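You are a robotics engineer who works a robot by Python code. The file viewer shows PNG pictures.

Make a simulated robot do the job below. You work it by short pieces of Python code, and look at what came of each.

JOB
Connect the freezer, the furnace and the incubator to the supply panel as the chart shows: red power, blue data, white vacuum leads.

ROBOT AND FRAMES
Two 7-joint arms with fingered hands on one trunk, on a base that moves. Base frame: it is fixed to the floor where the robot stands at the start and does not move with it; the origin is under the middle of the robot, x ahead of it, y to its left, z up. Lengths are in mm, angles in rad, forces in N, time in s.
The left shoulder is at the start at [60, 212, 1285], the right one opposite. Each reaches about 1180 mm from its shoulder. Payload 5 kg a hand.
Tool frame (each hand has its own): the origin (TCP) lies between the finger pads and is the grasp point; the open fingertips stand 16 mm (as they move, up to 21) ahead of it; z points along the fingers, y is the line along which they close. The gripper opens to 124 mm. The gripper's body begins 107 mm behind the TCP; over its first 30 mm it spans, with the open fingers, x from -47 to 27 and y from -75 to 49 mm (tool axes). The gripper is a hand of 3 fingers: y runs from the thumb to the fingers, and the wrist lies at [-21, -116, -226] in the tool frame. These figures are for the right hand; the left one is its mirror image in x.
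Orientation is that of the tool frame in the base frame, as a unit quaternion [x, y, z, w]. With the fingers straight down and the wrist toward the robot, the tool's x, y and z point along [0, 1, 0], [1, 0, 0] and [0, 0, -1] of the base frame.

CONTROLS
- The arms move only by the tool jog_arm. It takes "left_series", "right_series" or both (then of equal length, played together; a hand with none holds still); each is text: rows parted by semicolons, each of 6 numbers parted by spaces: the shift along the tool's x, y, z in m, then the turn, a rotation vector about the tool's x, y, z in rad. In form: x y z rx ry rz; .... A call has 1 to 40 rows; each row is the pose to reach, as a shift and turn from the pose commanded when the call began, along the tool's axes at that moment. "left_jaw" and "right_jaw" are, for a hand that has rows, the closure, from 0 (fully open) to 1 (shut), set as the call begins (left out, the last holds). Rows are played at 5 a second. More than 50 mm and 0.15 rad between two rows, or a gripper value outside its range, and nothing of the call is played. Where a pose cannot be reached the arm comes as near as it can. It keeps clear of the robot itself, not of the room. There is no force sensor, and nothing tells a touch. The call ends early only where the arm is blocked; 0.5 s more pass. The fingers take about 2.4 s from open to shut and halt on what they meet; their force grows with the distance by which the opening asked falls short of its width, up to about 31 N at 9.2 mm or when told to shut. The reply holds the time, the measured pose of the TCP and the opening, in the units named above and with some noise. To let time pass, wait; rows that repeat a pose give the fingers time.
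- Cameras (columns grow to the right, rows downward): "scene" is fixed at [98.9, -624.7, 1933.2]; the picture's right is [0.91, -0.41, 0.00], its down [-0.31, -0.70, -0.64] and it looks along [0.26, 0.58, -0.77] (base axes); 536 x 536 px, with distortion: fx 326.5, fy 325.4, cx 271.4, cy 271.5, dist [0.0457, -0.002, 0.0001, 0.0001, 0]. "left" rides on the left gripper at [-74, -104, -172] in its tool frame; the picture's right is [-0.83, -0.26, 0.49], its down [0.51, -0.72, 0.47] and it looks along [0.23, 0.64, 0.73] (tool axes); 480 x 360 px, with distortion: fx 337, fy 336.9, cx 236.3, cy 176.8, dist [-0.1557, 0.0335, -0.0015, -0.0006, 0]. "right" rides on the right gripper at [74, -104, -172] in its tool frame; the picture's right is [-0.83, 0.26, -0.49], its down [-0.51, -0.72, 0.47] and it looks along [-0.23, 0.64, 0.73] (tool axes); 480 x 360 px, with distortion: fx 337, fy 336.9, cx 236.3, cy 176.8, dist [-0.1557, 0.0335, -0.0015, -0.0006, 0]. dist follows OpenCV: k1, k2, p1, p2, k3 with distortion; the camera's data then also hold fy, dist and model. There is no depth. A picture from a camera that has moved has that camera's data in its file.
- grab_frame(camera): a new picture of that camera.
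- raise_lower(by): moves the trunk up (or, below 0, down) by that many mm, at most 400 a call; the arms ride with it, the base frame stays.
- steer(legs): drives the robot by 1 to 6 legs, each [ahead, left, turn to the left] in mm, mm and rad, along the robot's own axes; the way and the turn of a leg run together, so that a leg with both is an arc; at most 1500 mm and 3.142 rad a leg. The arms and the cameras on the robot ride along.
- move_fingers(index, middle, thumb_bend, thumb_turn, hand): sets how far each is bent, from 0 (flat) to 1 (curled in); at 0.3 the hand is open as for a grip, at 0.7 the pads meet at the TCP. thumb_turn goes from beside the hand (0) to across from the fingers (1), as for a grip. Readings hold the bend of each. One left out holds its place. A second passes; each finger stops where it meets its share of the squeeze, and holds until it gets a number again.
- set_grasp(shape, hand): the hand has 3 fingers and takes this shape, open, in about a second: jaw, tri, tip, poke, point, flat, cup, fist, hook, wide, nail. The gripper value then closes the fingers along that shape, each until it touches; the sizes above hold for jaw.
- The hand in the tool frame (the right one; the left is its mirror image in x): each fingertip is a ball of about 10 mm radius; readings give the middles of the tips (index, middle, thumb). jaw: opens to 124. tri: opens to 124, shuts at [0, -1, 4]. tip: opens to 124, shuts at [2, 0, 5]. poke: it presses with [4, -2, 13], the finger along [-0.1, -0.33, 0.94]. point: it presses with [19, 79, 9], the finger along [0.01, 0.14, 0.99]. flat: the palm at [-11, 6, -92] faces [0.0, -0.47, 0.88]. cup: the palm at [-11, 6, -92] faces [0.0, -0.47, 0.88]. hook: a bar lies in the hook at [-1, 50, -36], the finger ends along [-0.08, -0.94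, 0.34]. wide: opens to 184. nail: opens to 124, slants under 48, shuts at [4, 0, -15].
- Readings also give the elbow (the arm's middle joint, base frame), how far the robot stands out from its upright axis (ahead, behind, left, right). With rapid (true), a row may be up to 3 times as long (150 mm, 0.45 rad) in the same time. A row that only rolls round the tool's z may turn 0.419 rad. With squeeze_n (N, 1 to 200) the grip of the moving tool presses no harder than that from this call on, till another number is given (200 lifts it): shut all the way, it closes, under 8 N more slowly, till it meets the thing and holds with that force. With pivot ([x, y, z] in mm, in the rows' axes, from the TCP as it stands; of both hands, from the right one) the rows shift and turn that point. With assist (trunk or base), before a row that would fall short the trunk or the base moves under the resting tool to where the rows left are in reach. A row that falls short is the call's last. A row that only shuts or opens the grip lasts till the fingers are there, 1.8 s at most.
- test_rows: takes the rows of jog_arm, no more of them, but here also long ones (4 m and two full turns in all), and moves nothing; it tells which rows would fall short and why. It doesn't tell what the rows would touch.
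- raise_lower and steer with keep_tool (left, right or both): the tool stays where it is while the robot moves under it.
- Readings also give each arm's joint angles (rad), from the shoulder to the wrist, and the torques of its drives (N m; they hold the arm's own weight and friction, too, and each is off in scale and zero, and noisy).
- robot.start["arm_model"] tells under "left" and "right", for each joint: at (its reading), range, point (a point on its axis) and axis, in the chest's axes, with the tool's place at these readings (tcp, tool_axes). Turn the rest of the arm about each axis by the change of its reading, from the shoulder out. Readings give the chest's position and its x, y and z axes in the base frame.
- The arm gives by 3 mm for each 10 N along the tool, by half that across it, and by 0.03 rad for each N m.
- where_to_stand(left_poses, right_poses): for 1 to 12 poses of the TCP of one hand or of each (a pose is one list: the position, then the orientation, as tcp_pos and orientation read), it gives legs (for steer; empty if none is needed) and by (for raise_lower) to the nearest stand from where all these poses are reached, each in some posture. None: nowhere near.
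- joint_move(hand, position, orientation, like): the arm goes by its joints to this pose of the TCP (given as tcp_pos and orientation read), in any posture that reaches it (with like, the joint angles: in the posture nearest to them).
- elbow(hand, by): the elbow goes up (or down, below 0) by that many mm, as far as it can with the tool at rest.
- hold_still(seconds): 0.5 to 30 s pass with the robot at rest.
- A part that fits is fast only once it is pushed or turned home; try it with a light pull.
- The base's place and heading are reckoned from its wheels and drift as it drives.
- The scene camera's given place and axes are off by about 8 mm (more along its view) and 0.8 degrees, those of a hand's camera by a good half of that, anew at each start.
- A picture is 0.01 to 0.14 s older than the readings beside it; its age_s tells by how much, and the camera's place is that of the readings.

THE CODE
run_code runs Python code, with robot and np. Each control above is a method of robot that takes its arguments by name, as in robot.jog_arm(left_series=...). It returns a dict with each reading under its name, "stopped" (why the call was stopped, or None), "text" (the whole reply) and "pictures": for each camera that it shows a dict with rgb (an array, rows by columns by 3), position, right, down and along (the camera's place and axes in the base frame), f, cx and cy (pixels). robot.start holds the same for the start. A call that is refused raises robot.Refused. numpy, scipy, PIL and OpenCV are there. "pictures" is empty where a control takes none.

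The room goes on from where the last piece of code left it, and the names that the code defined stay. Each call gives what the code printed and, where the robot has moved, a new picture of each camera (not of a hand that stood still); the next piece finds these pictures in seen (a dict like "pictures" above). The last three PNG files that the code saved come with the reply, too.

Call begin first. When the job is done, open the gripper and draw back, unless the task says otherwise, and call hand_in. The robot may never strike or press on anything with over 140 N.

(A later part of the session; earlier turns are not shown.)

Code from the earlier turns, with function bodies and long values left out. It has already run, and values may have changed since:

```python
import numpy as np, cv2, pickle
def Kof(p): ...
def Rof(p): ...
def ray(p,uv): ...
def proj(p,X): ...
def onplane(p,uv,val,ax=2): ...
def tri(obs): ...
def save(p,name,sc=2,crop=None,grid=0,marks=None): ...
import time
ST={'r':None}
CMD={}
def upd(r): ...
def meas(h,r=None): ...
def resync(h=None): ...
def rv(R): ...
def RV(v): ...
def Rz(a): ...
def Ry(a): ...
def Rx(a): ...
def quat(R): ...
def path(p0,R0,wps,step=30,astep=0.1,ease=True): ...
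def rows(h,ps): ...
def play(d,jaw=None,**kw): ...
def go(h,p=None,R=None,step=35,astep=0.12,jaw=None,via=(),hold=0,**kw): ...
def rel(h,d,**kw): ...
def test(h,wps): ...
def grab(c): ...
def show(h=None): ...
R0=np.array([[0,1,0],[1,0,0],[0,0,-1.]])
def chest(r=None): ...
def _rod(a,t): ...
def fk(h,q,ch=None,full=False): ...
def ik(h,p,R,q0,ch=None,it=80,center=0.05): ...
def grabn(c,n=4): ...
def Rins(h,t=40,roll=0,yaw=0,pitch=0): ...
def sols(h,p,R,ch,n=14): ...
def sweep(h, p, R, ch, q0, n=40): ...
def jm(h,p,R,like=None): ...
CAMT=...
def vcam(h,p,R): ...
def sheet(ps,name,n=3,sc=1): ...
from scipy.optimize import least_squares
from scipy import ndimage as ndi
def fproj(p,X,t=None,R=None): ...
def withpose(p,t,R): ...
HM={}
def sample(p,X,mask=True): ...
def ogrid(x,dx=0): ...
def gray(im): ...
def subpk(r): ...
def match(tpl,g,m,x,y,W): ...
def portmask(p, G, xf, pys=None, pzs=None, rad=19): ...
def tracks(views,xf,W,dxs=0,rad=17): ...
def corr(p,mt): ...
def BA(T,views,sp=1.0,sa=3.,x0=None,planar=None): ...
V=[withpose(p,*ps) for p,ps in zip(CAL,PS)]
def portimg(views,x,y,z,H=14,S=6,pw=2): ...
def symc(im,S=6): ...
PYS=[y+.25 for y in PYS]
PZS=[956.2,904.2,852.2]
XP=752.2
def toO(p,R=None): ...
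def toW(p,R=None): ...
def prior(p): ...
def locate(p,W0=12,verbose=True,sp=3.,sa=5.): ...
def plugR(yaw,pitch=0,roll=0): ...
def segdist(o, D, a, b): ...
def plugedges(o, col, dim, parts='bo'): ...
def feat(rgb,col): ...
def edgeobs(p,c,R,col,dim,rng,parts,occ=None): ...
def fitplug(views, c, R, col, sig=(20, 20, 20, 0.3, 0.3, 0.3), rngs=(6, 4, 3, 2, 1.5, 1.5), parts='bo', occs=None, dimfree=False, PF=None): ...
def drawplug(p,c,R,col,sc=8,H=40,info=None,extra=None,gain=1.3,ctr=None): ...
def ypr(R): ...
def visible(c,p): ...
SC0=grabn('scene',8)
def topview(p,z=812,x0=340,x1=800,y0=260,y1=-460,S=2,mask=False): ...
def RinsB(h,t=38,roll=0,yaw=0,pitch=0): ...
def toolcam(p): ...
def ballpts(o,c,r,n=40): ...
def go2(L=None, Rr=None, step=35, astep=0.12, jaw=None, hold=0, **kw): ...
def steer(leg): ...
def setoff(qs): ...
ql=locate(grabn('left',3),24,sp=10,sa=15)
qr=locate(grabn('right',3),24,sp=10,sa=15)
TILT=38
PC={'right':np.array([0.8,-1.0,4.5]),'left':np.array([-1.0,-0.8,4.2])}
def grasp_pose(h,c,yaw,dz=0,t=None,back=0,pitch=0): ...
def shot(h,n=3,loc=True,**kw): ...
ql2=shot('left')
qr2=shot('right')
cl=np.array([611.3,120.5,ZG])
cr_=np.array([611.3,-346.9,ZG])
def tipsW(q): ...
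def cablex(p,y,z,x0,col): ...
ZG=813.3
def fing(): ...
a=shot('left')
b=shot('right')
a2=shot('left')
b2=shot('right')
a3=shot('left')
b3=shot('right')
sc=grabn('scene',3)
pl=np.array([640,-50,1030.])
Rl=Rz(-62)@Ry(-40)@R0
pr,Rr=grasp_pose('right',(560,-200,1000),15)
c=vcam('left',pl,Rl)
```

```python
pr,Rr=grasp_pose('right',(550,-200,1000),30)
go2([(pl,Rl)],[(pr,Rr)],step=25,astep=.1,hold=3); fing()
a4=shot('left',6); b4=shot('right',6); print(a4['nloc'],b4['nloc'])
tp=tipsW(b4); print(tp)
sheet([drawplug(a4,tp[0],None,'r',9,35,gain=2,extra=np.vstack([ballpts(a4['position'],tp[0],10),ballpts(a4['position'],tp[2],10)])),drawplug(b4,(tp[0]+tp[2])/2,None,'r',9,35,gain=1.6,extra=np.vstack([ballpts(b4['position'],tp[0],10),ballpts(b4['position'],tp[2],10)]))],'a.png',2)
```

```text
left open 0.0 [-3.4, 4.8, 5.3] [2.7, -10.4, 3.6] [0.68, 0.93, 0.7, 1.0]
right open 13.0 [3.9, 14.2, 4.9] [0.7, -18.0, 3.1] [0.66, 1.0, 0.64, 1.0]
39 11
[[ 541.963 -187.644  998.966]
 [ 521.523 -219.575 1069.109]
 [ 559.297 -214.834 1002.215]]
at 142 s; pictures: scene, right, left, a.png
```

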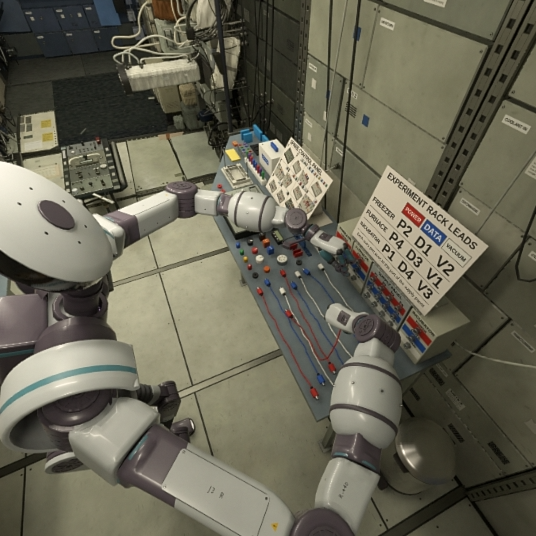

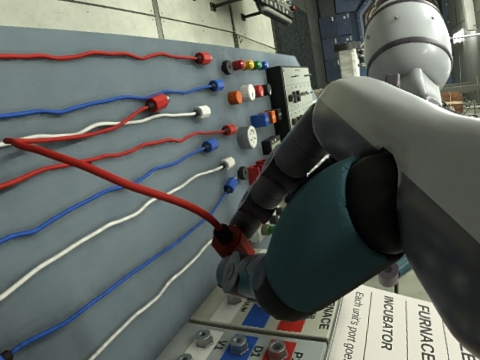

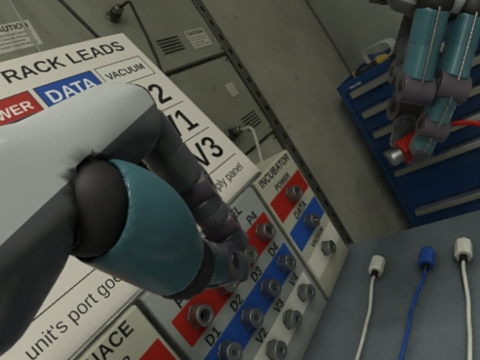

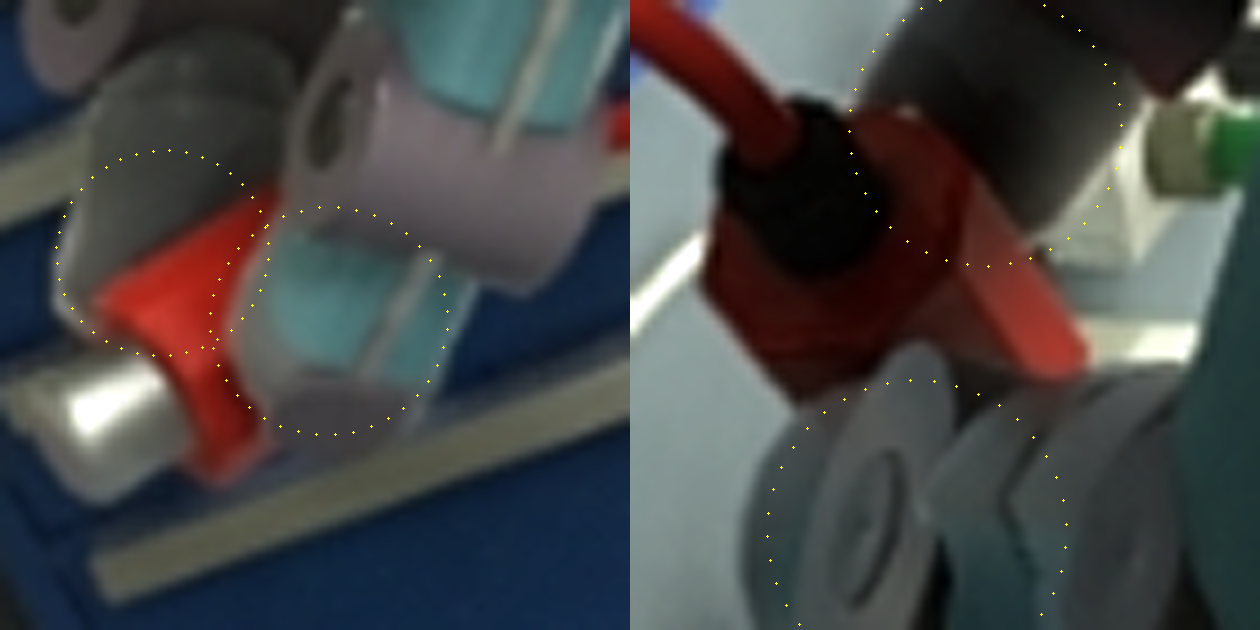

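```python
lib6=r'''
D2={'w':20.,'L':26.,'bv':.7,'bl':10.,'br':4.8,'pl':11.,'pr':{'r':6.,'b':4.5,'w':3.2}}
def _convex(o,D,N,dd):
    # half spaces N.x<=dd ; gives entry depth and face
    den=D@N.T; num=dd-N@o
    with np.errstate(divide='ignore',invalid='ignore'): t=num/den
    te=np.where(den<0,t,-np.inf); tx=np.where(den>0,t,np.inf).min(1); k=te.argmax(1); t0=te[np.arange(len(D)),k]
    return np.where(t0<tx,t0,np.inf),k
def _cyl(o,D,r,x0,x1,ch0=0,ch1=0,n=20):
    an=np.arange(n)*2*np.pi/n; N=[np.stack([0*an,np.cos(an),np.sin(an)],1),[[1,0,0],[-1,0,0]]]; dd=[np.full(n,r*.994),[x1,-x0]]
    if ch1: N.append(np.stack([0*an+1,np.cos(an),np.sin(an)],1)); dd.append(np.full(n,x1+r-ch1))
    if ch0: N.append(np.stack([0*an-1,np.cos(an),np.sin(an)],1)); dd.append(np.full(n,-x0+r-ch0))
    return _convex(o,D,np.vstack(N).astype(float),np.concatenate(dd).astype(float))
def render(o,D,col,dm):
    an=np.arange(8)*np.pi/4; S=np.stack([0*an,np.cos(an),np.sin(an)],1); w,L,bv=dm['w'],dm['L'],dm['bv']; ex=np.array([1.,0,0])
    N=np.vstack([S,[ex,-ex],S+ex,S-ex]); dd=np.r_[np.full(8,w/2),L/2,L/2,np.full(16,w/2+L/2-bv)]
    t,k=_convex(o,D,N,dd); lab=np.where(np.isfinite(t),k+1,0)
    t2,k2=_cyl(o,D,dm['br'],-L/2-dm['bl'],-L/2+1,ch0=1.2); m=t2<t; lab[m]=np.where(k2[m]<20,27,28); t=np.minimum(t,t2)
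    t3,k3=_cyl(o,D,dm['pr'][col],L/2-1,L/2+dm['pl'],ch1=.8); m=t3<t; lab[m]=np.where(k3[m]<20,30+k3[m],29); t=np.minimum(t,t3)
    return lab,t
def capsmask(p,caps,pix,c=None):
    # pixels covered by capsules (a,b,r); with c only where they are nearer than c
    m=np.zeros(pix.shape[:2],bool); o=np.array(p['position'])
    for a,b,r in caps:
        for s in np.linspace(0,1,9):
            X=np.array(a)*(1-s)+np.array(b)*s; d=np.linalg.norm(X-o)
            if (X-o)@np.array(p['along'])<30: continue
            if c is not None and d>np.linalg.norm(c-o)+2: continue
            uv=fproj(p,X); m|=np.linalg.norm(pix-uv,axis=-1)<r/d*p['f']*1.03
    return m
def handcaps(h,p,R,tips):
    sg=1 if h=='right' else -1; ti,tm,tt=np.array(tips,float); f=lambda *v:p+R@np.array(v,float)
    I1=np.array([ti[0]+2*sg,ti[1]*.75+21,-17]); I2=np.array([6*sg,ti[1]*.45+34,-45]); T1=np.array([0,tt[1]*.8-13.5,-22]); T2=np.array([0,tt[1]*.4-36,-62])
    return [(f(*ti),f(*I1),11.),(f(*(I1-[4,0,0])),f(*(I1+[4,0,0])),12.),(f(*I1),f(*I2),13.),(f(*I2),f(8*sg,40,-95),15.),(f(*tt),f(*T1),12.),(f(*(T1-[5,0,0])),f(*(T1+[5,0,0])),13.),(f(*T1),f(*T2),13.5),(f(*T2),f(5*sg,-25,-115),22.),
            (f(*tm),f(-15*sg,5,-33),12.),(f(-15*sg,5,-33),f(-16*sg,43,-45),13.),(f(-16*sg,43,-45),f(-16*sg,40,-95),15.)]
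def toolpose(q):
    t,Rc=CAMT[q['cam']+'_cal']; R=Rof(q)@Rc.T; return q['position']-R@t,R
class PV:
    def __init__(s,p,c,R,col,occ=None,caps=None,SSn=3,sb=.75):
        s.p=p; pts=c+np.array([[x,y,z] for x in(-25,26) for y in(-11,11) for z in(-11,11)])@R.T; uv=fproj(p,pts)
        x0,y0=np.maximum(np.floor(uv.min(0))-5,0).astype(int); x1,y1=np.minimum(np.ceil(uv.max(0))+6,p['rgb'].shape[1::-1]).astype(int)
        s.box=(x0,y0,x1,y1); s.im=p['rgb'][y0:y1,x0:x1].astype(np.float32); s.H,s.W=s.im.shape[:2]; s.n=SSn; s.sb=sb
        s.im=(s.im/255)**1.6*255
        uu,vv=np.meshgrid(x0+(np.arange(s.W*SSn)+.5)/SSn-.5,y0+(np.arange(s.H*SSn)+.5)/SSn-.5); rg=np.random.default_rng(1); uu=uu+rg.uniform(-.5,.5,uu.shape)/SSn; vv=vv+rg.uniform(-.5,.5,uu.shape)/SSn
        n=cv2.undistortPointsIter(np.stack([uu,vv],-1).reshape(-1,1,2),Kof(p),np.array(p['dist'],float),None,None,(3,20,1e-7))[:,0]
        s.D=np.c_[n,np.ones(len(n))]@Rof(p).T; s.D/=np.linalg.norm(s.D,axis=1,keepdims=True); s.o=np.array(p['position'])
        pix=np.stack(np.meshgrid(np.arange(x0,x1),np.arange(y0,y1)),-1); s.ok=np.ones((s.H,s.W),bool)
        if occ is not None: s.ok&=~occ[y0:y1,x0:x1].astype(bool)
        if caps is not None: s.ok&=~capsmask(p,caps,pix,c)
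        s.col=col; s.act=None
    def lab(s,c,R,dm,act=None):
        if act is None: return render(R.T@(s.o-c),s.D@R,s.col,dm)[0].reshape(s.H*s.n,s.W*s.n)
        L=s.L0.copy(); L[act]=render(R.T@(s.o-c),s.D[act.ravel()]@R,s.col,dm)[0]; return L
    def down(s,a,sb): return cv2.GaussianBlur(cv2.resize(a.astype(np.float32),(s.W,s.H),interpolation=cv2.INTER_AREA),(0,0),sb)
    def prep(s,c,R,dm,extra=0):
        L=s.L0=s.lab(c,R,dm); s.ex=extra; s.s=np.hypot(s.sb,extra); s.I=cv2.GaussianBlur(s.im,(0,0),extra) if extra else s.im
        s.act=ndi.maximum_filter(L,2*s.n+1)!=ndi.minimum_filter(L,2*s.n+1)
        fg=s.down(L>0,s.s); ids=[i for i in np.unique(L) if i>0]; A=np.stack([s.down(L==i,s.s) for i in ids],-1)
        bm=((fg<.03)&s.ok).astype(np.float32); B=0;Wb=0
        for sg,k in((1.2,1),(3,.02),(10,1e-4)):
            B=B+k*cv2.GaussianBlur(s.I*bm[...,None],(0,0),sg); Wb=Wb+k*cv2.GaussianBlur(bm,(0,0),sg)
        B=B/(Wb[...,None]+1e-12); s.B=B
        use=(fg>.02)&s.ok
        # the cable leaves the boot: leave that spot out
        ce=fproj(s.p,np.array([c-R[:,0]*(dm['L']/2+dm['bl']+k) for k in(0,2,4,7)]))-s.box[:2]; yy,xx=np.mgrid[:s.H,:s.W]; sc=s.p['f']/np.linalg.norm(c-s.o)
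        for u,v in ce: use&=np.hypot(xx-u,yy-v)>2.6*sc+.8
        s.use=use; y=(s.I-(1-fg)[...,None]*B)[use]; a=A[use]; w=np.ones(len(y)); ids=np.array(ids)
        body=(ids<=26); mean=np.zeros((len(ids),3))
        for grp in (body,(ids==27)|(ids==28),ids>=29):
            ww=a[:,grp].sum(1)
            if ww.sum()>0: mean[grp]=np.maximum((ww**3)@y/np.sum(ww**4),0)
        if not len(y): s.w=np.zeros((0,1)); s.C=np.zeros((60,3),np.float32); return
        for it in range(3):
            C=np.linalg.solve((a*w[:,None]).T@a+.15*np.eye(len(ids)),(a*w[:,None]).T@y+.15*mean); r=np.linalg.norm(y-a@C,axis=1); sg=max(np.median(r),1.5); w=1/(1+(r/(2.5*sg))**2)
        s.C=np.zeros((60,3),np.float32); s.C[1:27]=mean[0]; s.C[ids]=C; s.w=(np.sqrt(w)/sg)[:,None]; s.sg=sg
    def model(s,L): return s.down(s.C[L],s.s)+s.down(L==0,s.s)[...,None]*s.B
    def res(s,L): return ((s.model(L)-s.I)[s.use]*s.w).ravel()
def fit2(views,c,R,col,sig=(5,5,5,.3,.15,.15),occs=None,caps=None,sched=(1.5,1.5,1,1,.5,.5,0,0,0,0),dims=(),PF=None,c0=None,R0=None):
    c=np.array(c,float); c0=c.copy() if c0 is None else np.array(c0,float); R0=R if R0 is None else R0; PF=np.eye(3) if PF is None else PF; sig=np.array(sig,float)
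    pvs=[PV(p,c,R,col,None if occs is None else occs[k],None if caps is None else caps[k]) for k,p in enumerate(views)]
    dm=dict(D2); dm['pr']=dict(D2['pr'])
    def step(c,R,dm,d):
        m=dict(dm); m['pr']=dict(dm['pr'])
        for k,v in zip(dims,d[6:]):
            if k=='pr': m['pr'][col]+=v
            else: m[k]+=v
        return c+PF@d[:3],R@RV(d[3:6]),m
    hs=np.r_[[.2]*3,.025,.015,.015,[.3]*len(dims)]; n=len(hs)
    for ex in sched:
        Js=[];rs=[]
        for v in pvs:
            v.prep(c,R,dm,ex); r=v.res(v.L0); rs.append(r)
            Js.append(np.stack([(v.res(v.lab(*step(c,R,dm,hs*e),v.act))-v.res(v.lab(*step(c,R,dm,-hs*e),v.act)))/(2*hs@e) for e in np.eye(n)],1))
        J=np.vstack(Js)/3; r=np.concatenate(rs)/3; Wp=np.diag(1/np.r_[sig,[3]*len(dims)]**2); e=np.r_[PF.T@(c-c0),rv(R0.T@R),[0]*len(dims)]
        Hs=J.T@J+Wp; d=-np.linalg.solve(Hs,J.T@r+Wp@e)*1.3; k=np.max(np.abs(d)/(hs*8)); d/=max(1,k); c,R,dm=step(c,R,dm,d)
    for v in pvs: v.prep(c,R,dm,0)
    return c,R,dict(pvs=pvs,sd=np.sqrt(np.diag(np.linalg.inv(Hs))),dm=dm,last=d,sg=[round(float(getattr(v,'sg',0)),1) for v in pvs],cov=np.linalg.inv(Hs))
def showfit(inf,sc=7,size=430,gain=1.5,model=True):
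    out=[]
    for v in inf['pvs']:
        k=size/max(v.H,v.W); g=lambda a:cv2.resize(np.clip((np.maximum(a,0)/255)**(1/1.6)*255*gain,0,255).astype(np.uint8),None,fx=k,fy=k,interpolation=cv2.INTER_CUBIC)
        a=g(v.im); M=v.model(v.L0); M[~v.use]=v.im[~v.use]*.3; b=g(M)
        L=cv2.resize(np.where(v.L0>=29,29,np.where(v.L0>=27,27,np.where(v.L0>10,np.where(v.L0>18,10,9),v.L0))).astype(np.uint8),a.shape[1::-1],interpolation=cv2.INTER_NEAREST); e=(L!=np.roll(L,1,0))|(L!=np.roll(L,1,1)); e&=(np.indices(L.shape).sum(0)%3==0); a[e]=(0,255,0)
        pad=lambda x:np.pad(x[:size,:size],((0,max(0,size-x.shape[0])),(0,max(0,size-x.shape[1])),(0,0)))
        out.append(np.vstack([pad(a),pad(b)]) if model else pad(a))
    return np.hstack(out)
'''
open('lib6.py','w').write(lib6); exec(lib6)
t0=time.time(); ims=[]
for col,c,yaw in [('w',(689,164,812),90),('w',(695.5,-302,812),-88),('b',(639,166,812),90),('r',(611,-347,812),-90)]:
    c=np.array(c,float); vs=[p for p in V+[ql,qr,ql2,qr2] if visible(c,p)]; vs.sort(key=lambda p:np.linalg.norm(p['position']-c)); vs=vs[:5]
    c,R,inf=fit2(vs,c,plugR(yaw),col,occs=[HM[p['cam']] for p in vs],dims=('w','L','bl','br','pl','pr')); print(col,c,ypr(R),len(vs),inf['sg'],{k:(np.round(v,2) if k!='pr' else round(v[col],2)) for k,v in inf['dm'].items()},inf['last'].round(2)); ims.append(showfit(inf,size=240))
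print(time.time()-t0)
Wd=max(i.shape[1] for i in ims); ims=[np.pad(i,((0,0),(0,Wd-i.shape[1]),(0,0))) for i in ims]
save(np.vstack(ims[:2]),'a.png',1); save(np.vstack(ims[2:]),'b.png',1)
```

```text
w [688.886 164.157 810.516] [92.1  3.  -0.4] 5 [6.5, 8.8, 4.3, 6.0, 9.8] {'w': np.float64(19.5), 'L': np.float64(24.98), 'bv': np.float64(0.7), 'bl': np.float64(10.35), 'br': np.float64(5.06), 'pl': np.float64(9.99), 'pr': np.float64(1.79)} [-0.04  0.01 -0.05  0.    0.    0.   -0.06  0.03  0.04 -0.03  0.03 -0.22]
w [ 695.734 -302.555  810.567] [-89.7   1.8   0.8] 5 [4.2, 2.6, 4.2, 3.4, 6.0] {'w': np.float64(19.25), 'L': np.float64(25.54), 'bv': np.float64(0.7), 'bl': np.float64(9.9), 'br': np.float64(4.99), 'pl': np.float64(9.45), 'pr': np.float64(4.25)} [-0.03  0.   -0.01 -0.    0.   -0.   -0.04  0.01 -0.02 -0.   -0.01  0.02]
b [638.788 167.69  810.327] [90.1  0.4  0.5] 4 [2.8, 2.0, 2.7, 4.4] {'w': np.float64(19.26), 'L': np.float64(26.01), 'bv': np.float64(0.7), 'bl': np.float64(9.88), 'br': np.float64(5.29), 'pl': np.float64(12.29), 'pr': np.float64(1.82)} [-0.04  0.04  0.    0.   -0.    0.   -0.02 -0.08 -0.44  0.    0.25 -0.45]
r [ 610.919 -346.312  810.345] [-90.7   1.9  -0.6] 5 [3.9, 2.7, 2.3, 2.1, 2.8] {'w': np.float64(19.28), 'L': np.float64(25.6), 'bv': np.float64(0.7), 'bl': np.float64(9.14), 'br': np.float64(5.24), 'pl': np.float64(9.57), 'pr': np.float64(5.99)} [-0.02 -0.01 -0.01  0.   -0.   -0.   -0.06  0.03  0.03 -0.04  0.07 -0.1 ]
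27.371118783950806
at 142 s; pictures: a.png, b.png
```

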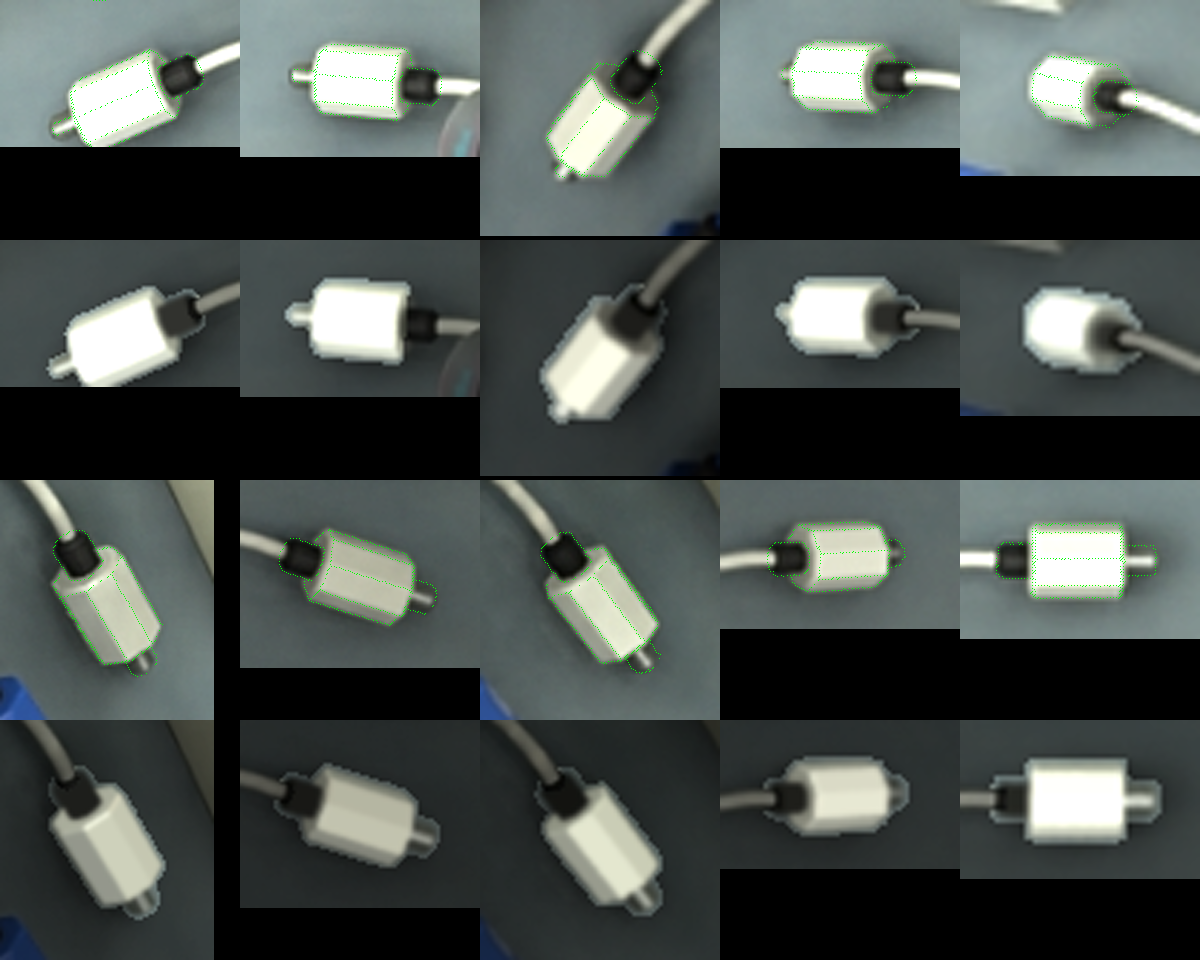

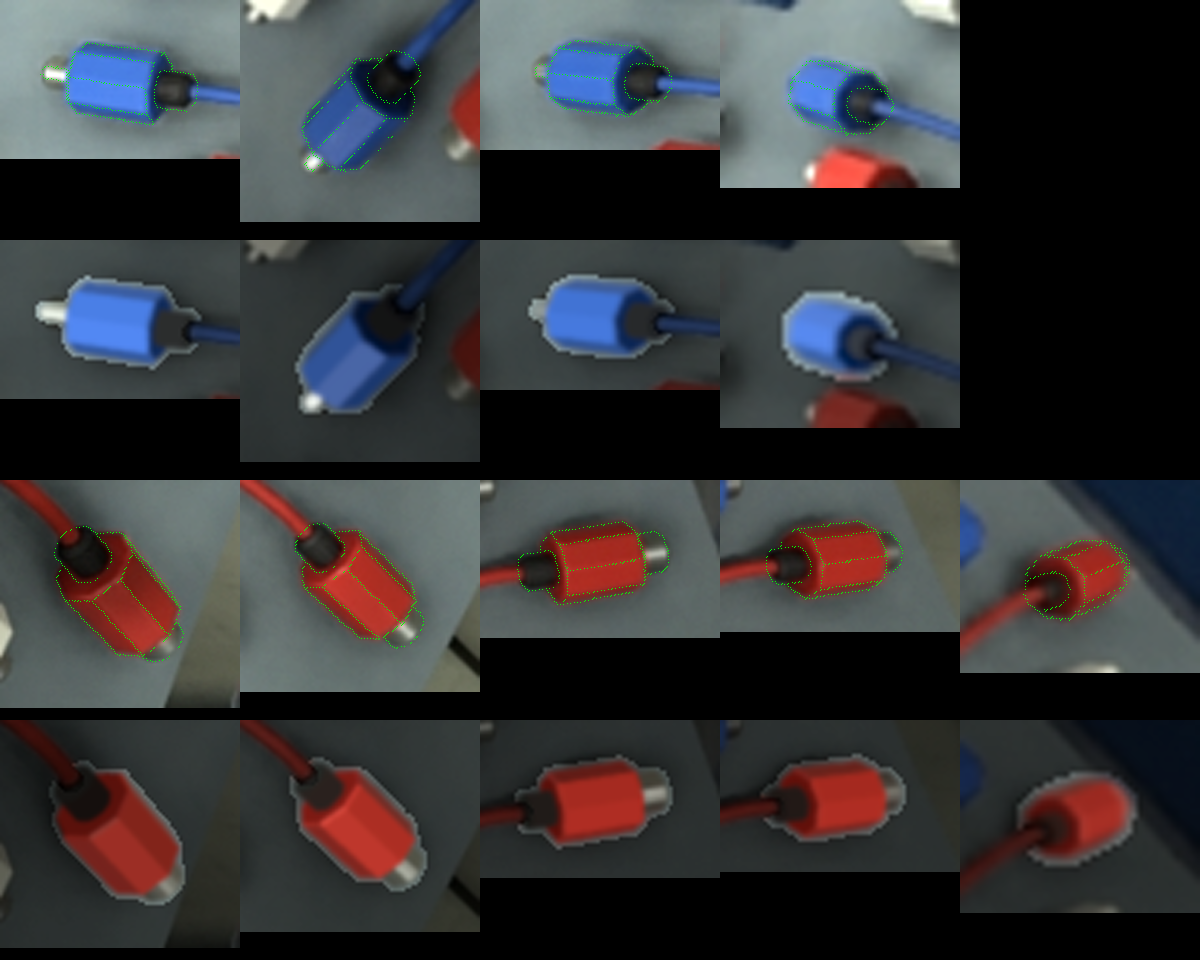

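```python
D2.update(w=19.4,L=25.6,br=5.0,bl=10.,pl=10.); D2['pr']={'r':6.,'b':4.8,'w':3.6}; ZC=810.4; ZT=800.6
def RpT(h,t=None):  # plug axes in the tool frame for a level grasp
    return RinsB(h,t or TILT).T
OWN={}
for h_ in ['right','left']:
    pp_=np.array([(215,262),(226,257),(229,251),(236,252),(238,254),(262,254),(300,200),(480,200),(480,360),(200,360)]) if h_=='right' else np.array([(472-x,y) for x,y in [(215,262),(226,257),(229,251),(236,252),(238,254),(262,254),(300,200),(472,200),(472,360),(200,360)]])
    m=np.zeros((360,480),np.uint8); cv2.fillPoly(m,[pp_.astype(np.int32)],1); OWN[h_]=cv2.dilate(m,np.ones((5,5),np.uint8))
pT,RT=toolpose(b4); tips=b4['rd']['right_fingertips']; caps=handcaps('right',pT,RT,tips)
c=pT+RT@[3,-1.5,7]; R=RT@RpT('right')
c,R,inf=fit2([a4,b4],c,R,'r',occs=[None,OWN['right']],caps=[caps,None]); print(inf['sd'],inf['sg'],inf['last'])
Rl_=RT@RpT('right'); print('plug in tool',RT.T@(c-pT),'ypr vs level',ypr(Rl_.T@R)); print('tips in plug frame',(pT+np.array(tips)@RT.T-c)@R)
save(showfit(inf,size=500,gain=2),'a.png',1)
```

```text
[0.045 0.083 0.037 0.008 0.002 0.003] [4.7, 1.8] [-0.049 -0.111  0.003 -0.011  0.001 -0.002]
plug in tool [ 4.295 -1.79   6.927] ypr vs level [3.6 1.5 0.6]
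tips in plug frame [[  0.108  16.037   1.659]
 [-32.389   1.842  73.072]
 [ -0.392 -16.149   5.421]]
at 142 s; pictures: a.png
```

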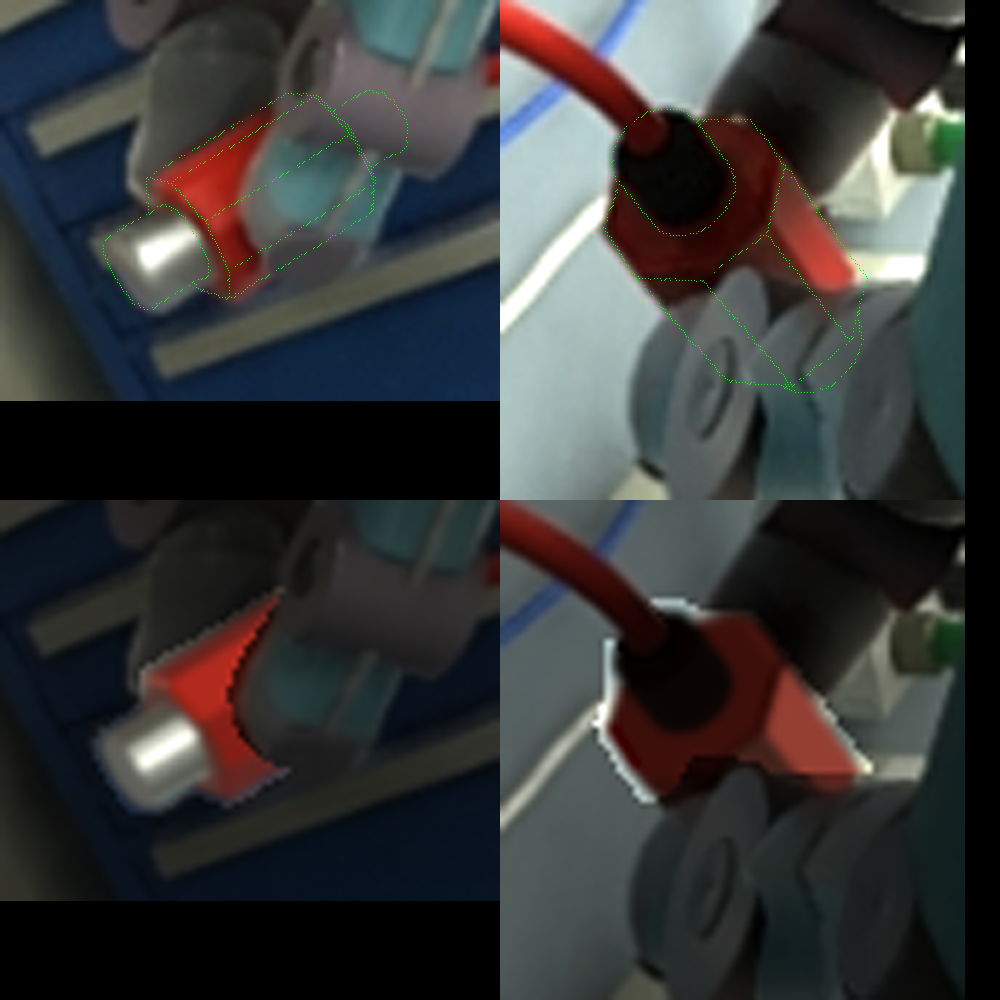

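```python
def gpose(h,c,yaw,dz=0,t=None,roll=0,back=0,pitch=0):
    # roll>0 lowers the thumb
    R=RinsB(h,t if t is not None else TILT,yaw=yaw,pitch=pitch,roll=roll*(1 if h=='right' else -1)); a=Rz(yaw)[:,0]
    return toO(np.array(c,float)-back*a+[0,0,dz]-R@PC[h],R)
p_,R_=gpose('left',(0,0,0),0,roll=10); print(R_@[0,-25,4],R_@[0,25,4])
go2([gpose('left',(620,60,1000),0),gpose('left',(605,60,830),0)],None,jaw=0.8)
for t,roll in [(38,-8),(38,0),(38,5),(38,12),(20,12),(20,-8),(50,-8),(50,12)]:
    go2([gpose('left',(605,60,824),0,t=t,roll=roll)],None,step=20); go2([gpose('left',(605,60,811.5 if abs(roll)<6 else 813),0,t=t,roll=roll)],None,step=8,hold=3)
    q=shot('left',2); pm,Rm=meas('left'); tp=np.array(ST['r']['left_fingertips'])
    print(t,roll,'err',(pm-CMD['left'][0])[2].round(1),'tips z read',(pm+tp@Rm.T)[[0,2],2],'cam',tipsW(q)[[0,2],2],q['nloc'],tp[[0,2]].ravel(),ST['r']['right_opening'])
    go2([gpose('left',(605,60,824),0,t=t,roll=roll)],None,step=20)
```

```text
[ 2.461 24.073 -7.445] [  2.465 -25.167   1.237]
38 -8 err 3.0 tips z read [811.727 819.325] cam [810.934 818.515] 9 [ -2.5  21.3   4.8   0.2 -22.8   4.6] 13.2
38 0 err 0.6 tips z read [809.968 812.466] cam [810.385 812.725] 6 [ -1.9  21.4   6.2   0.2 -22.8   4.6] 12.9
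38 5 err 1.6 tips z read [813.442 813.768] cam [813.376 813.688] 6 [ -1.8  22.    5.5   0.9 -23.    2.6] 12.9
38 12 err 3.1 tips z read [819.319 813.455] cam [819.36  813.416] 5 [ -1.8  22.    5.5   0.1 -22.8   2.6] 12.9
20 12 err 3.7 tips z read [819.975 813.119] cam [820.283 813.303] 3 [ -1.8  22.    5.5   0.2 -23.9   3.4] 12.9
20 -8 err 2.7 tips z read [811.912 818.726] cam [812.749 819.532] 11 [ -2.   21.    4.8   0.2 -22.6   4.4] 12.9
50 -8 err 1.3 tips z read [810.949 818.05 ] cam [810.869 817.901] 11 [ -1.1  21.2   4.6   0.2 -22.6   4.4] 12.9
50 12 err 1.8 tips z read [819.037 812.287] cam [818.595 811.959] 10 [ -1.1  21.2   4.6   0.7 -23.1   3. ] 12.9
at 176 s; pictures: scene, left
```

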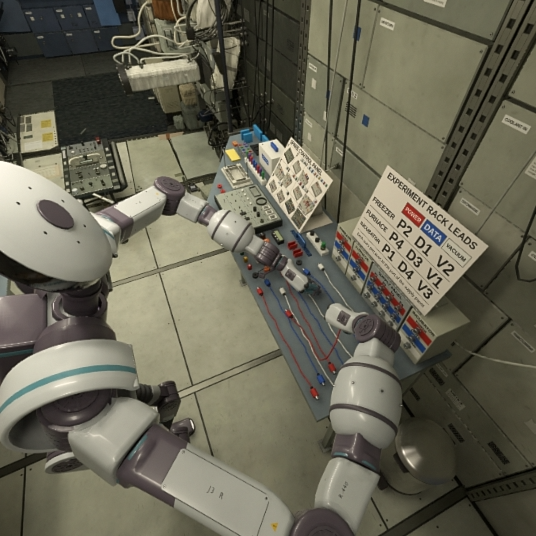

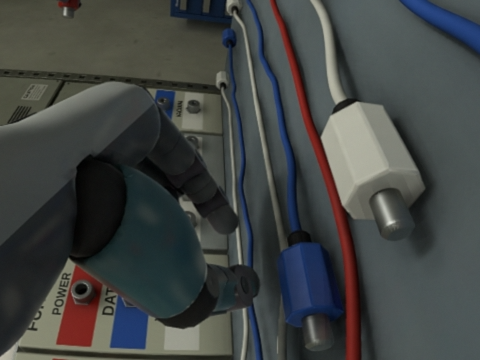

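```python
go2([gpose('left',(600,60,900),0),gpose('left',(500,60,960),70)],None,jaw=0.76,hold=2)
q=shot('left'); sc=grabn('scene',4)
# correct the scene camera on known points
def scenefix():
    X=[(689,164,812),(695.6,-302.5,812),(638.8,167.5,812),(611,-346.5,812),(611.3,120.5,812)]
    uv=[(240+487/6,220+283/6),(240+882/6,220+806/6),(240+425/6,220+298/6),(240+811/6,220+929/6),(240+421/6,220+355/6)]
    X+=[(XP,PYS[0],PZS[2]),(XP,PYS[6],PZS[2]),(XP,PYS[6],PZS[0]),(XP,PYS[0],PZS[0])]; uv+=[(240+585/6,220+232/6),(240+994/6,220+757/6),(240+1052/6,220+671/6),(240+609/6,220+134/6)]
    X=np.array(X,float); uv=np.array(uv)-.42; t,R=np.array(SC0['position']),Rof(SC0)
    d=least_squares(lambda d:np.r_[(fproj(SC0,X,t+d[:3],RV(d[3:]/1000)@R)-uv).ravel()/.4,d[:3]/8,d[3:]/14],np.zeros(6)).x; print(d,np.abs(fproj(SC0,X,t+d[:3],RV(d[3:]/1000)@R)-uv).max())
    return t+d[:3],RV(d[3:]/1000)@R
SCP=scenefix()
def scene(n=4): return withpose(grabn('scene',n),*SCP)
save(topview(withpose(sc,*SCP),808),'a.png',1); save(topview(q,808,mask=True),'b.png',1)
```

```text
[-0.556  5.492 -8.456  5.537  0.796 -0.568] 0.6467340625517863
at 180 s; pictures: scene, left, a.png, b.png
```

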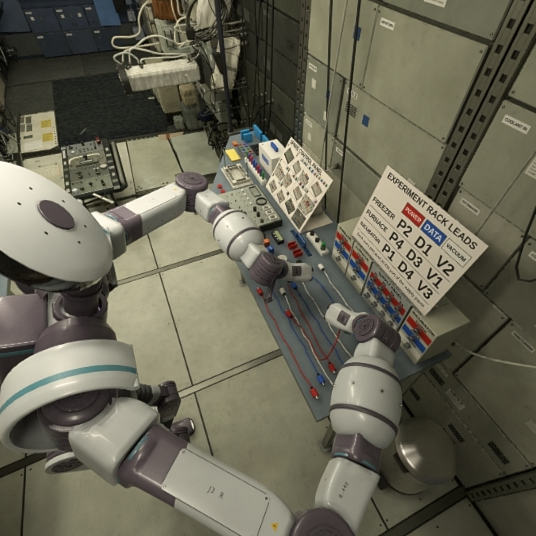

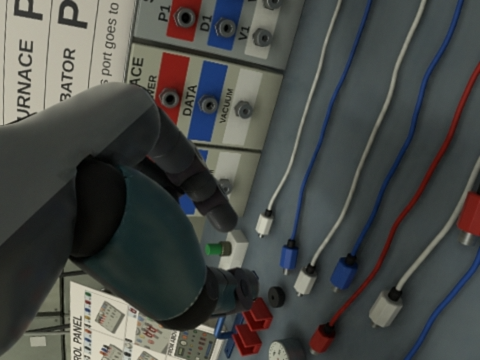

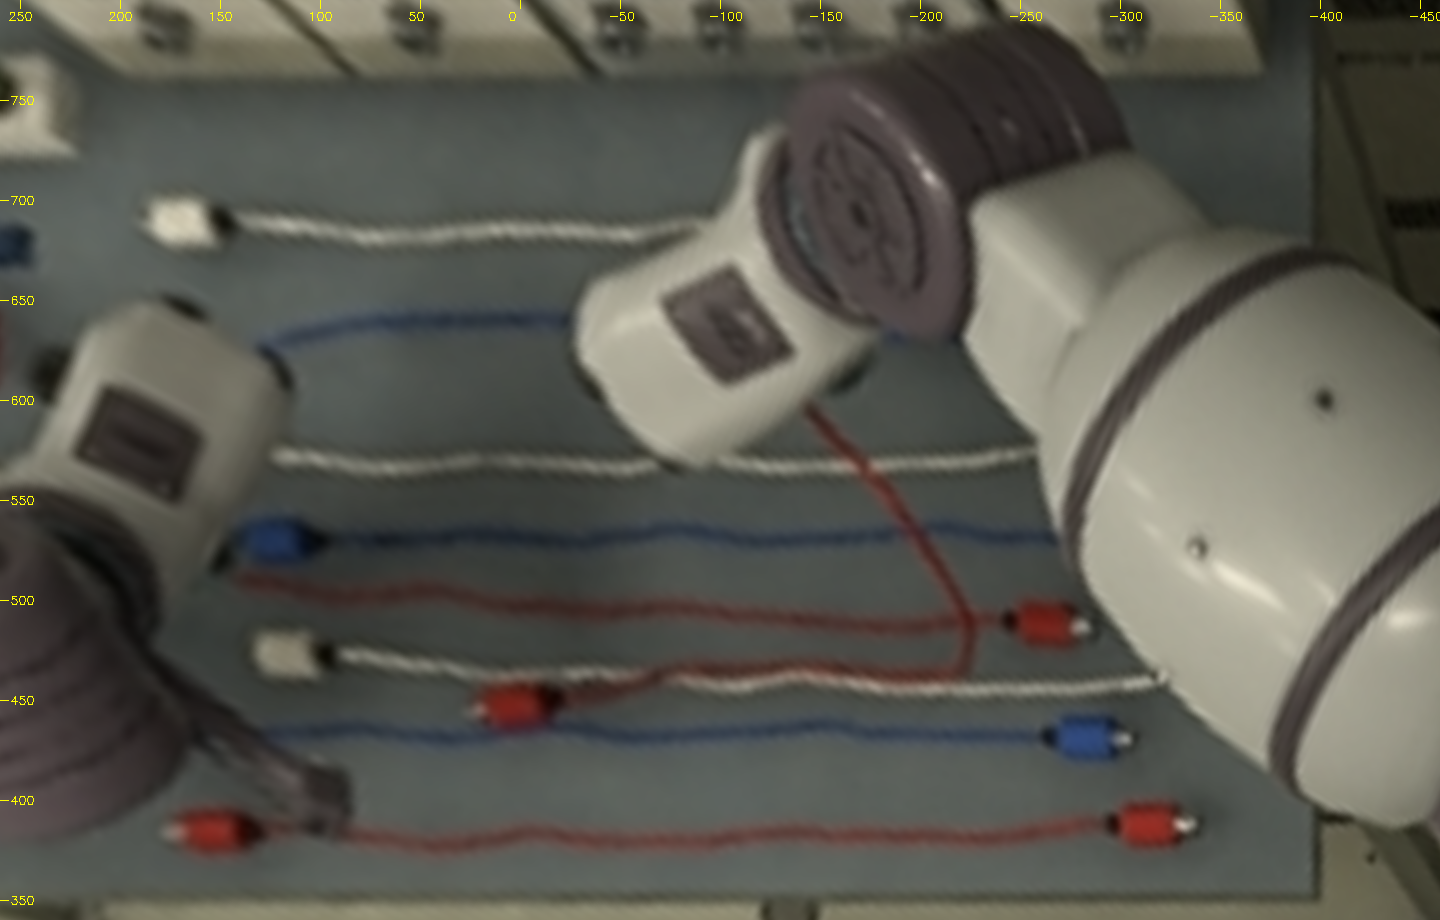

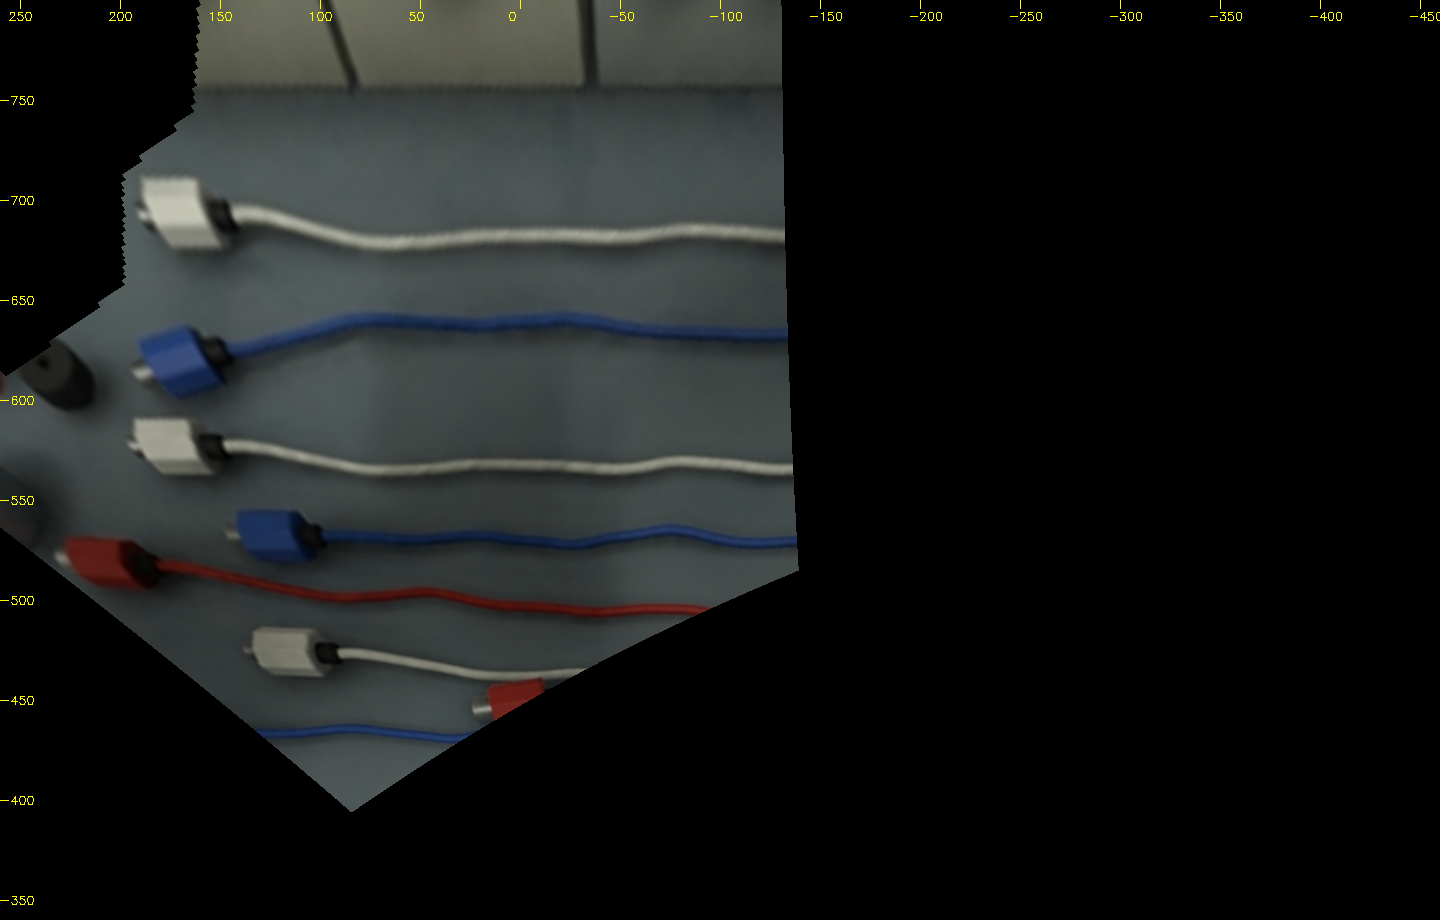

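```python
wl=[(np.array([560,300,1080.]),Rins('left',30,yaw=-110))]
print(test('left',wl)[:200])
wr=[gpose('right',(500,-170,1100),-40),gpose('right',(450,-110,1230),-90,pitch=15),gpose('right',(420,-40,1310),-90,pitch=25)]
print(test('right',wr)[:300])
c=vcam('left',*wl[0]); print(c['position'],proj(c,[(408,100,810),(408,-100,810),(408,50,900)]))
```

```text
every row is in reach
left fingertips at the last pose, as now bent (base frame): [[581.0, 288.0, 1077.0], [570.0, 338.0, 1123.0], [535.0, 308.0, 1077.0]]
every row is in reach
right fingertips at the last pose, as now bent (base frame): [[437.0, -39.0, 1307.0], [419.0, 21.0, 1357.0], [404.0, -38.0, 1310.0]]
[ 469.767  356.163 1265.956] [[424.873 348.035]
 [495.492 264.019]
 [481.098 299.597]]
at 180 s; pictures: scene
```

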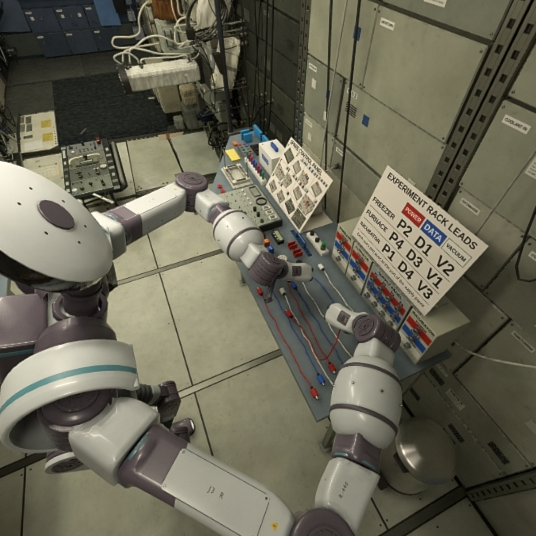

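```python
wl=[(np.array([480,300,1050.]),Rins('left',35,yaw=-135))]
print(test('left',wl)[:100])
go2(wl,None)
go2(None,wr[:2]+[gpose('right',(425,-50,1265),-90,pitch=25)],step=15,astep=.07,hold=5); fing()
sc=scene(); q=shot('left'); save(sc,'a.png',4,(180,190,440,450)); save(q,'b.png',2)
```

```text
every row is in reach
left fingertips at the last pose, as now bent (base frame): [[494.0, 280.0, 10
left open 31.3 [-2.1, 23.4, 5.2] [0.1, -25.7, 2.8] [0.6, 0.93, 0.6, 1.0]
right open 12.9 [4.1, 15.3, 5.6] [0.7, -18.3, 3.3] [0.66, 1.0, 0.64, 1.0]
at 196 s; pictures: scene, right, left, a.png, b.png
```

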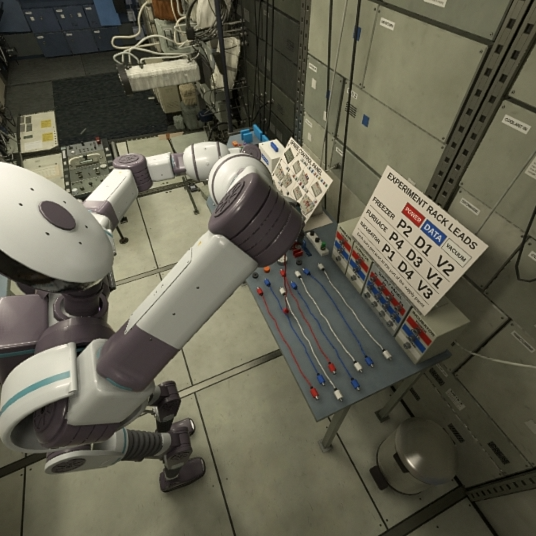

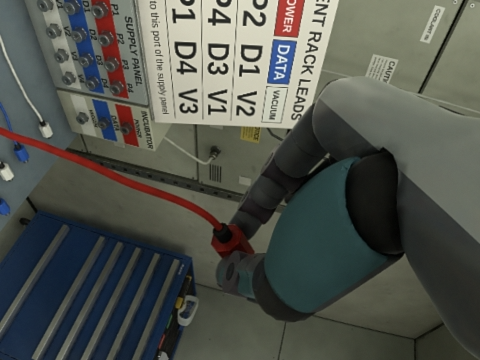

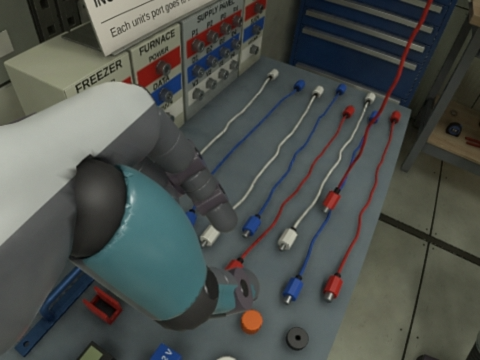

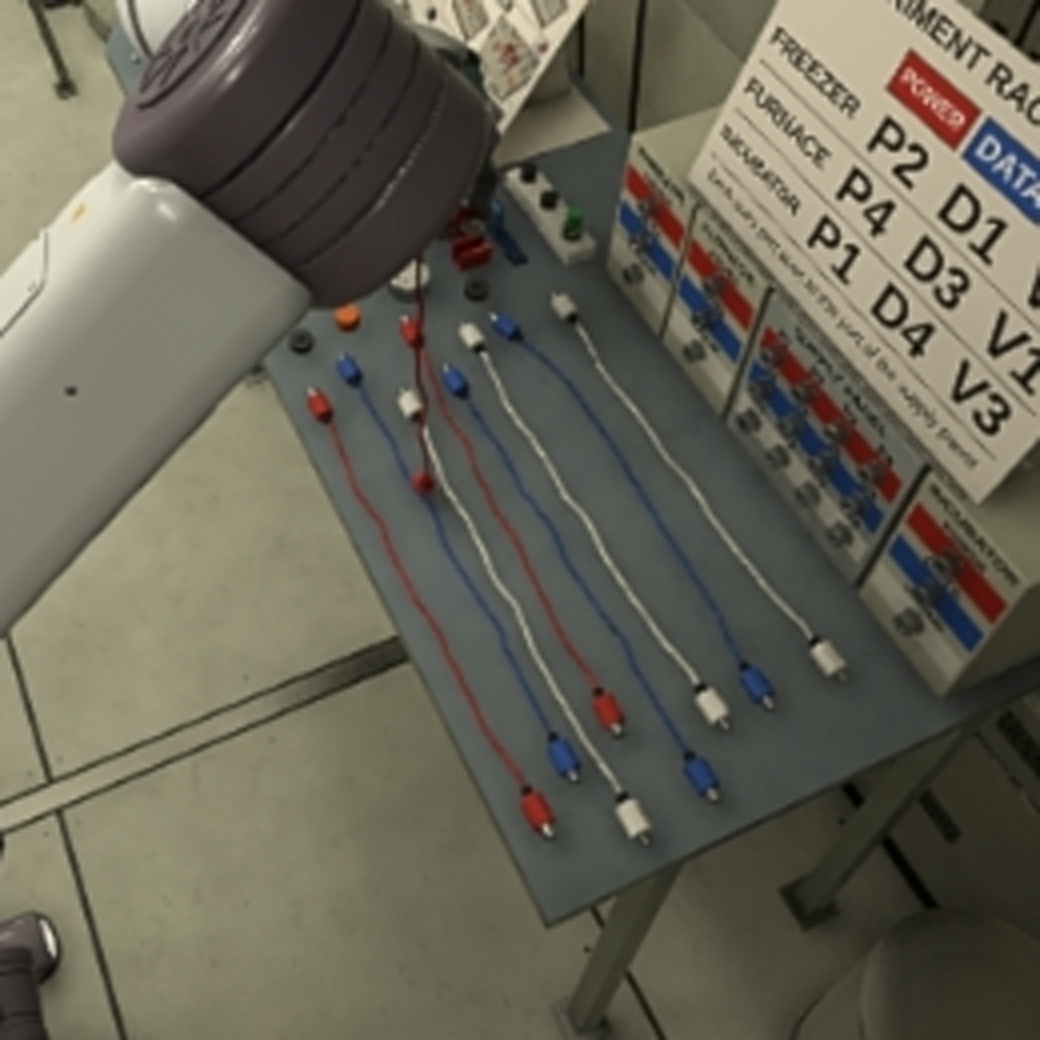

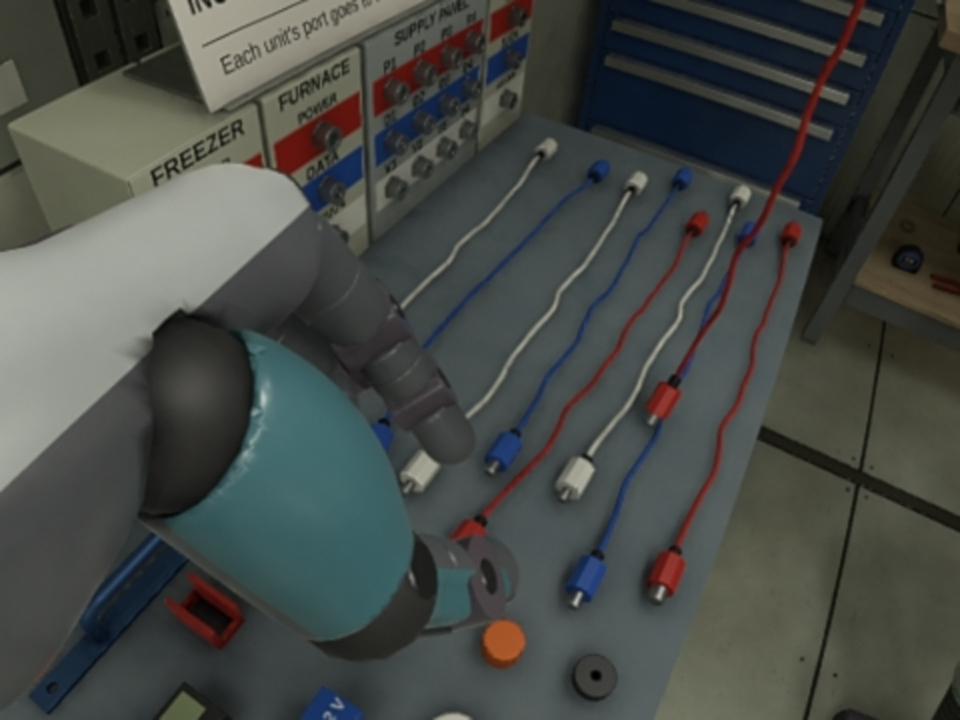

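```python
go2(None,[gpose('right',(420,-45,1300),-90,pitch=25),gpose('right',(400,25,1300),-90,pitch=25)],step=6,hold=5); upd(robot.hold_still(seconds=4)); fing()
def redblob(p,c0,col='r',rad=25,er=3):
    u,v=fproj(p,c0); f=cv2.GaussianBlur(feat(p['rgb'],col),(0,0),er); yy,xx=np.mgrid[:f.shape[0],:f.shape[1]]; f=f*(np.hypot(xx-u,yy-v)<rad); y,x=np.unravel_index(f.argmax(),f.shape); return np.array([x,y],float)
sc=scene(2); q=shot('left',2); save(sc,'a.png',8,(230,250,350,350),grid=10); save(q,'b.png',4,(250,120,450,330),grid=20)
```

```text
left open 31.3 [-2.1, 23.4, 5.2] [0.1, -25.7, 2.8] [0.6, 0.93, 0.6, 1.0]
right open 12.9 [4.1, 15.3, 5.6] [0.7, -18.3, 3.3] [0.66, 1.0, 0.64, 1.0]
at 207 s; pictures: scene, right, a.png, b.png
```

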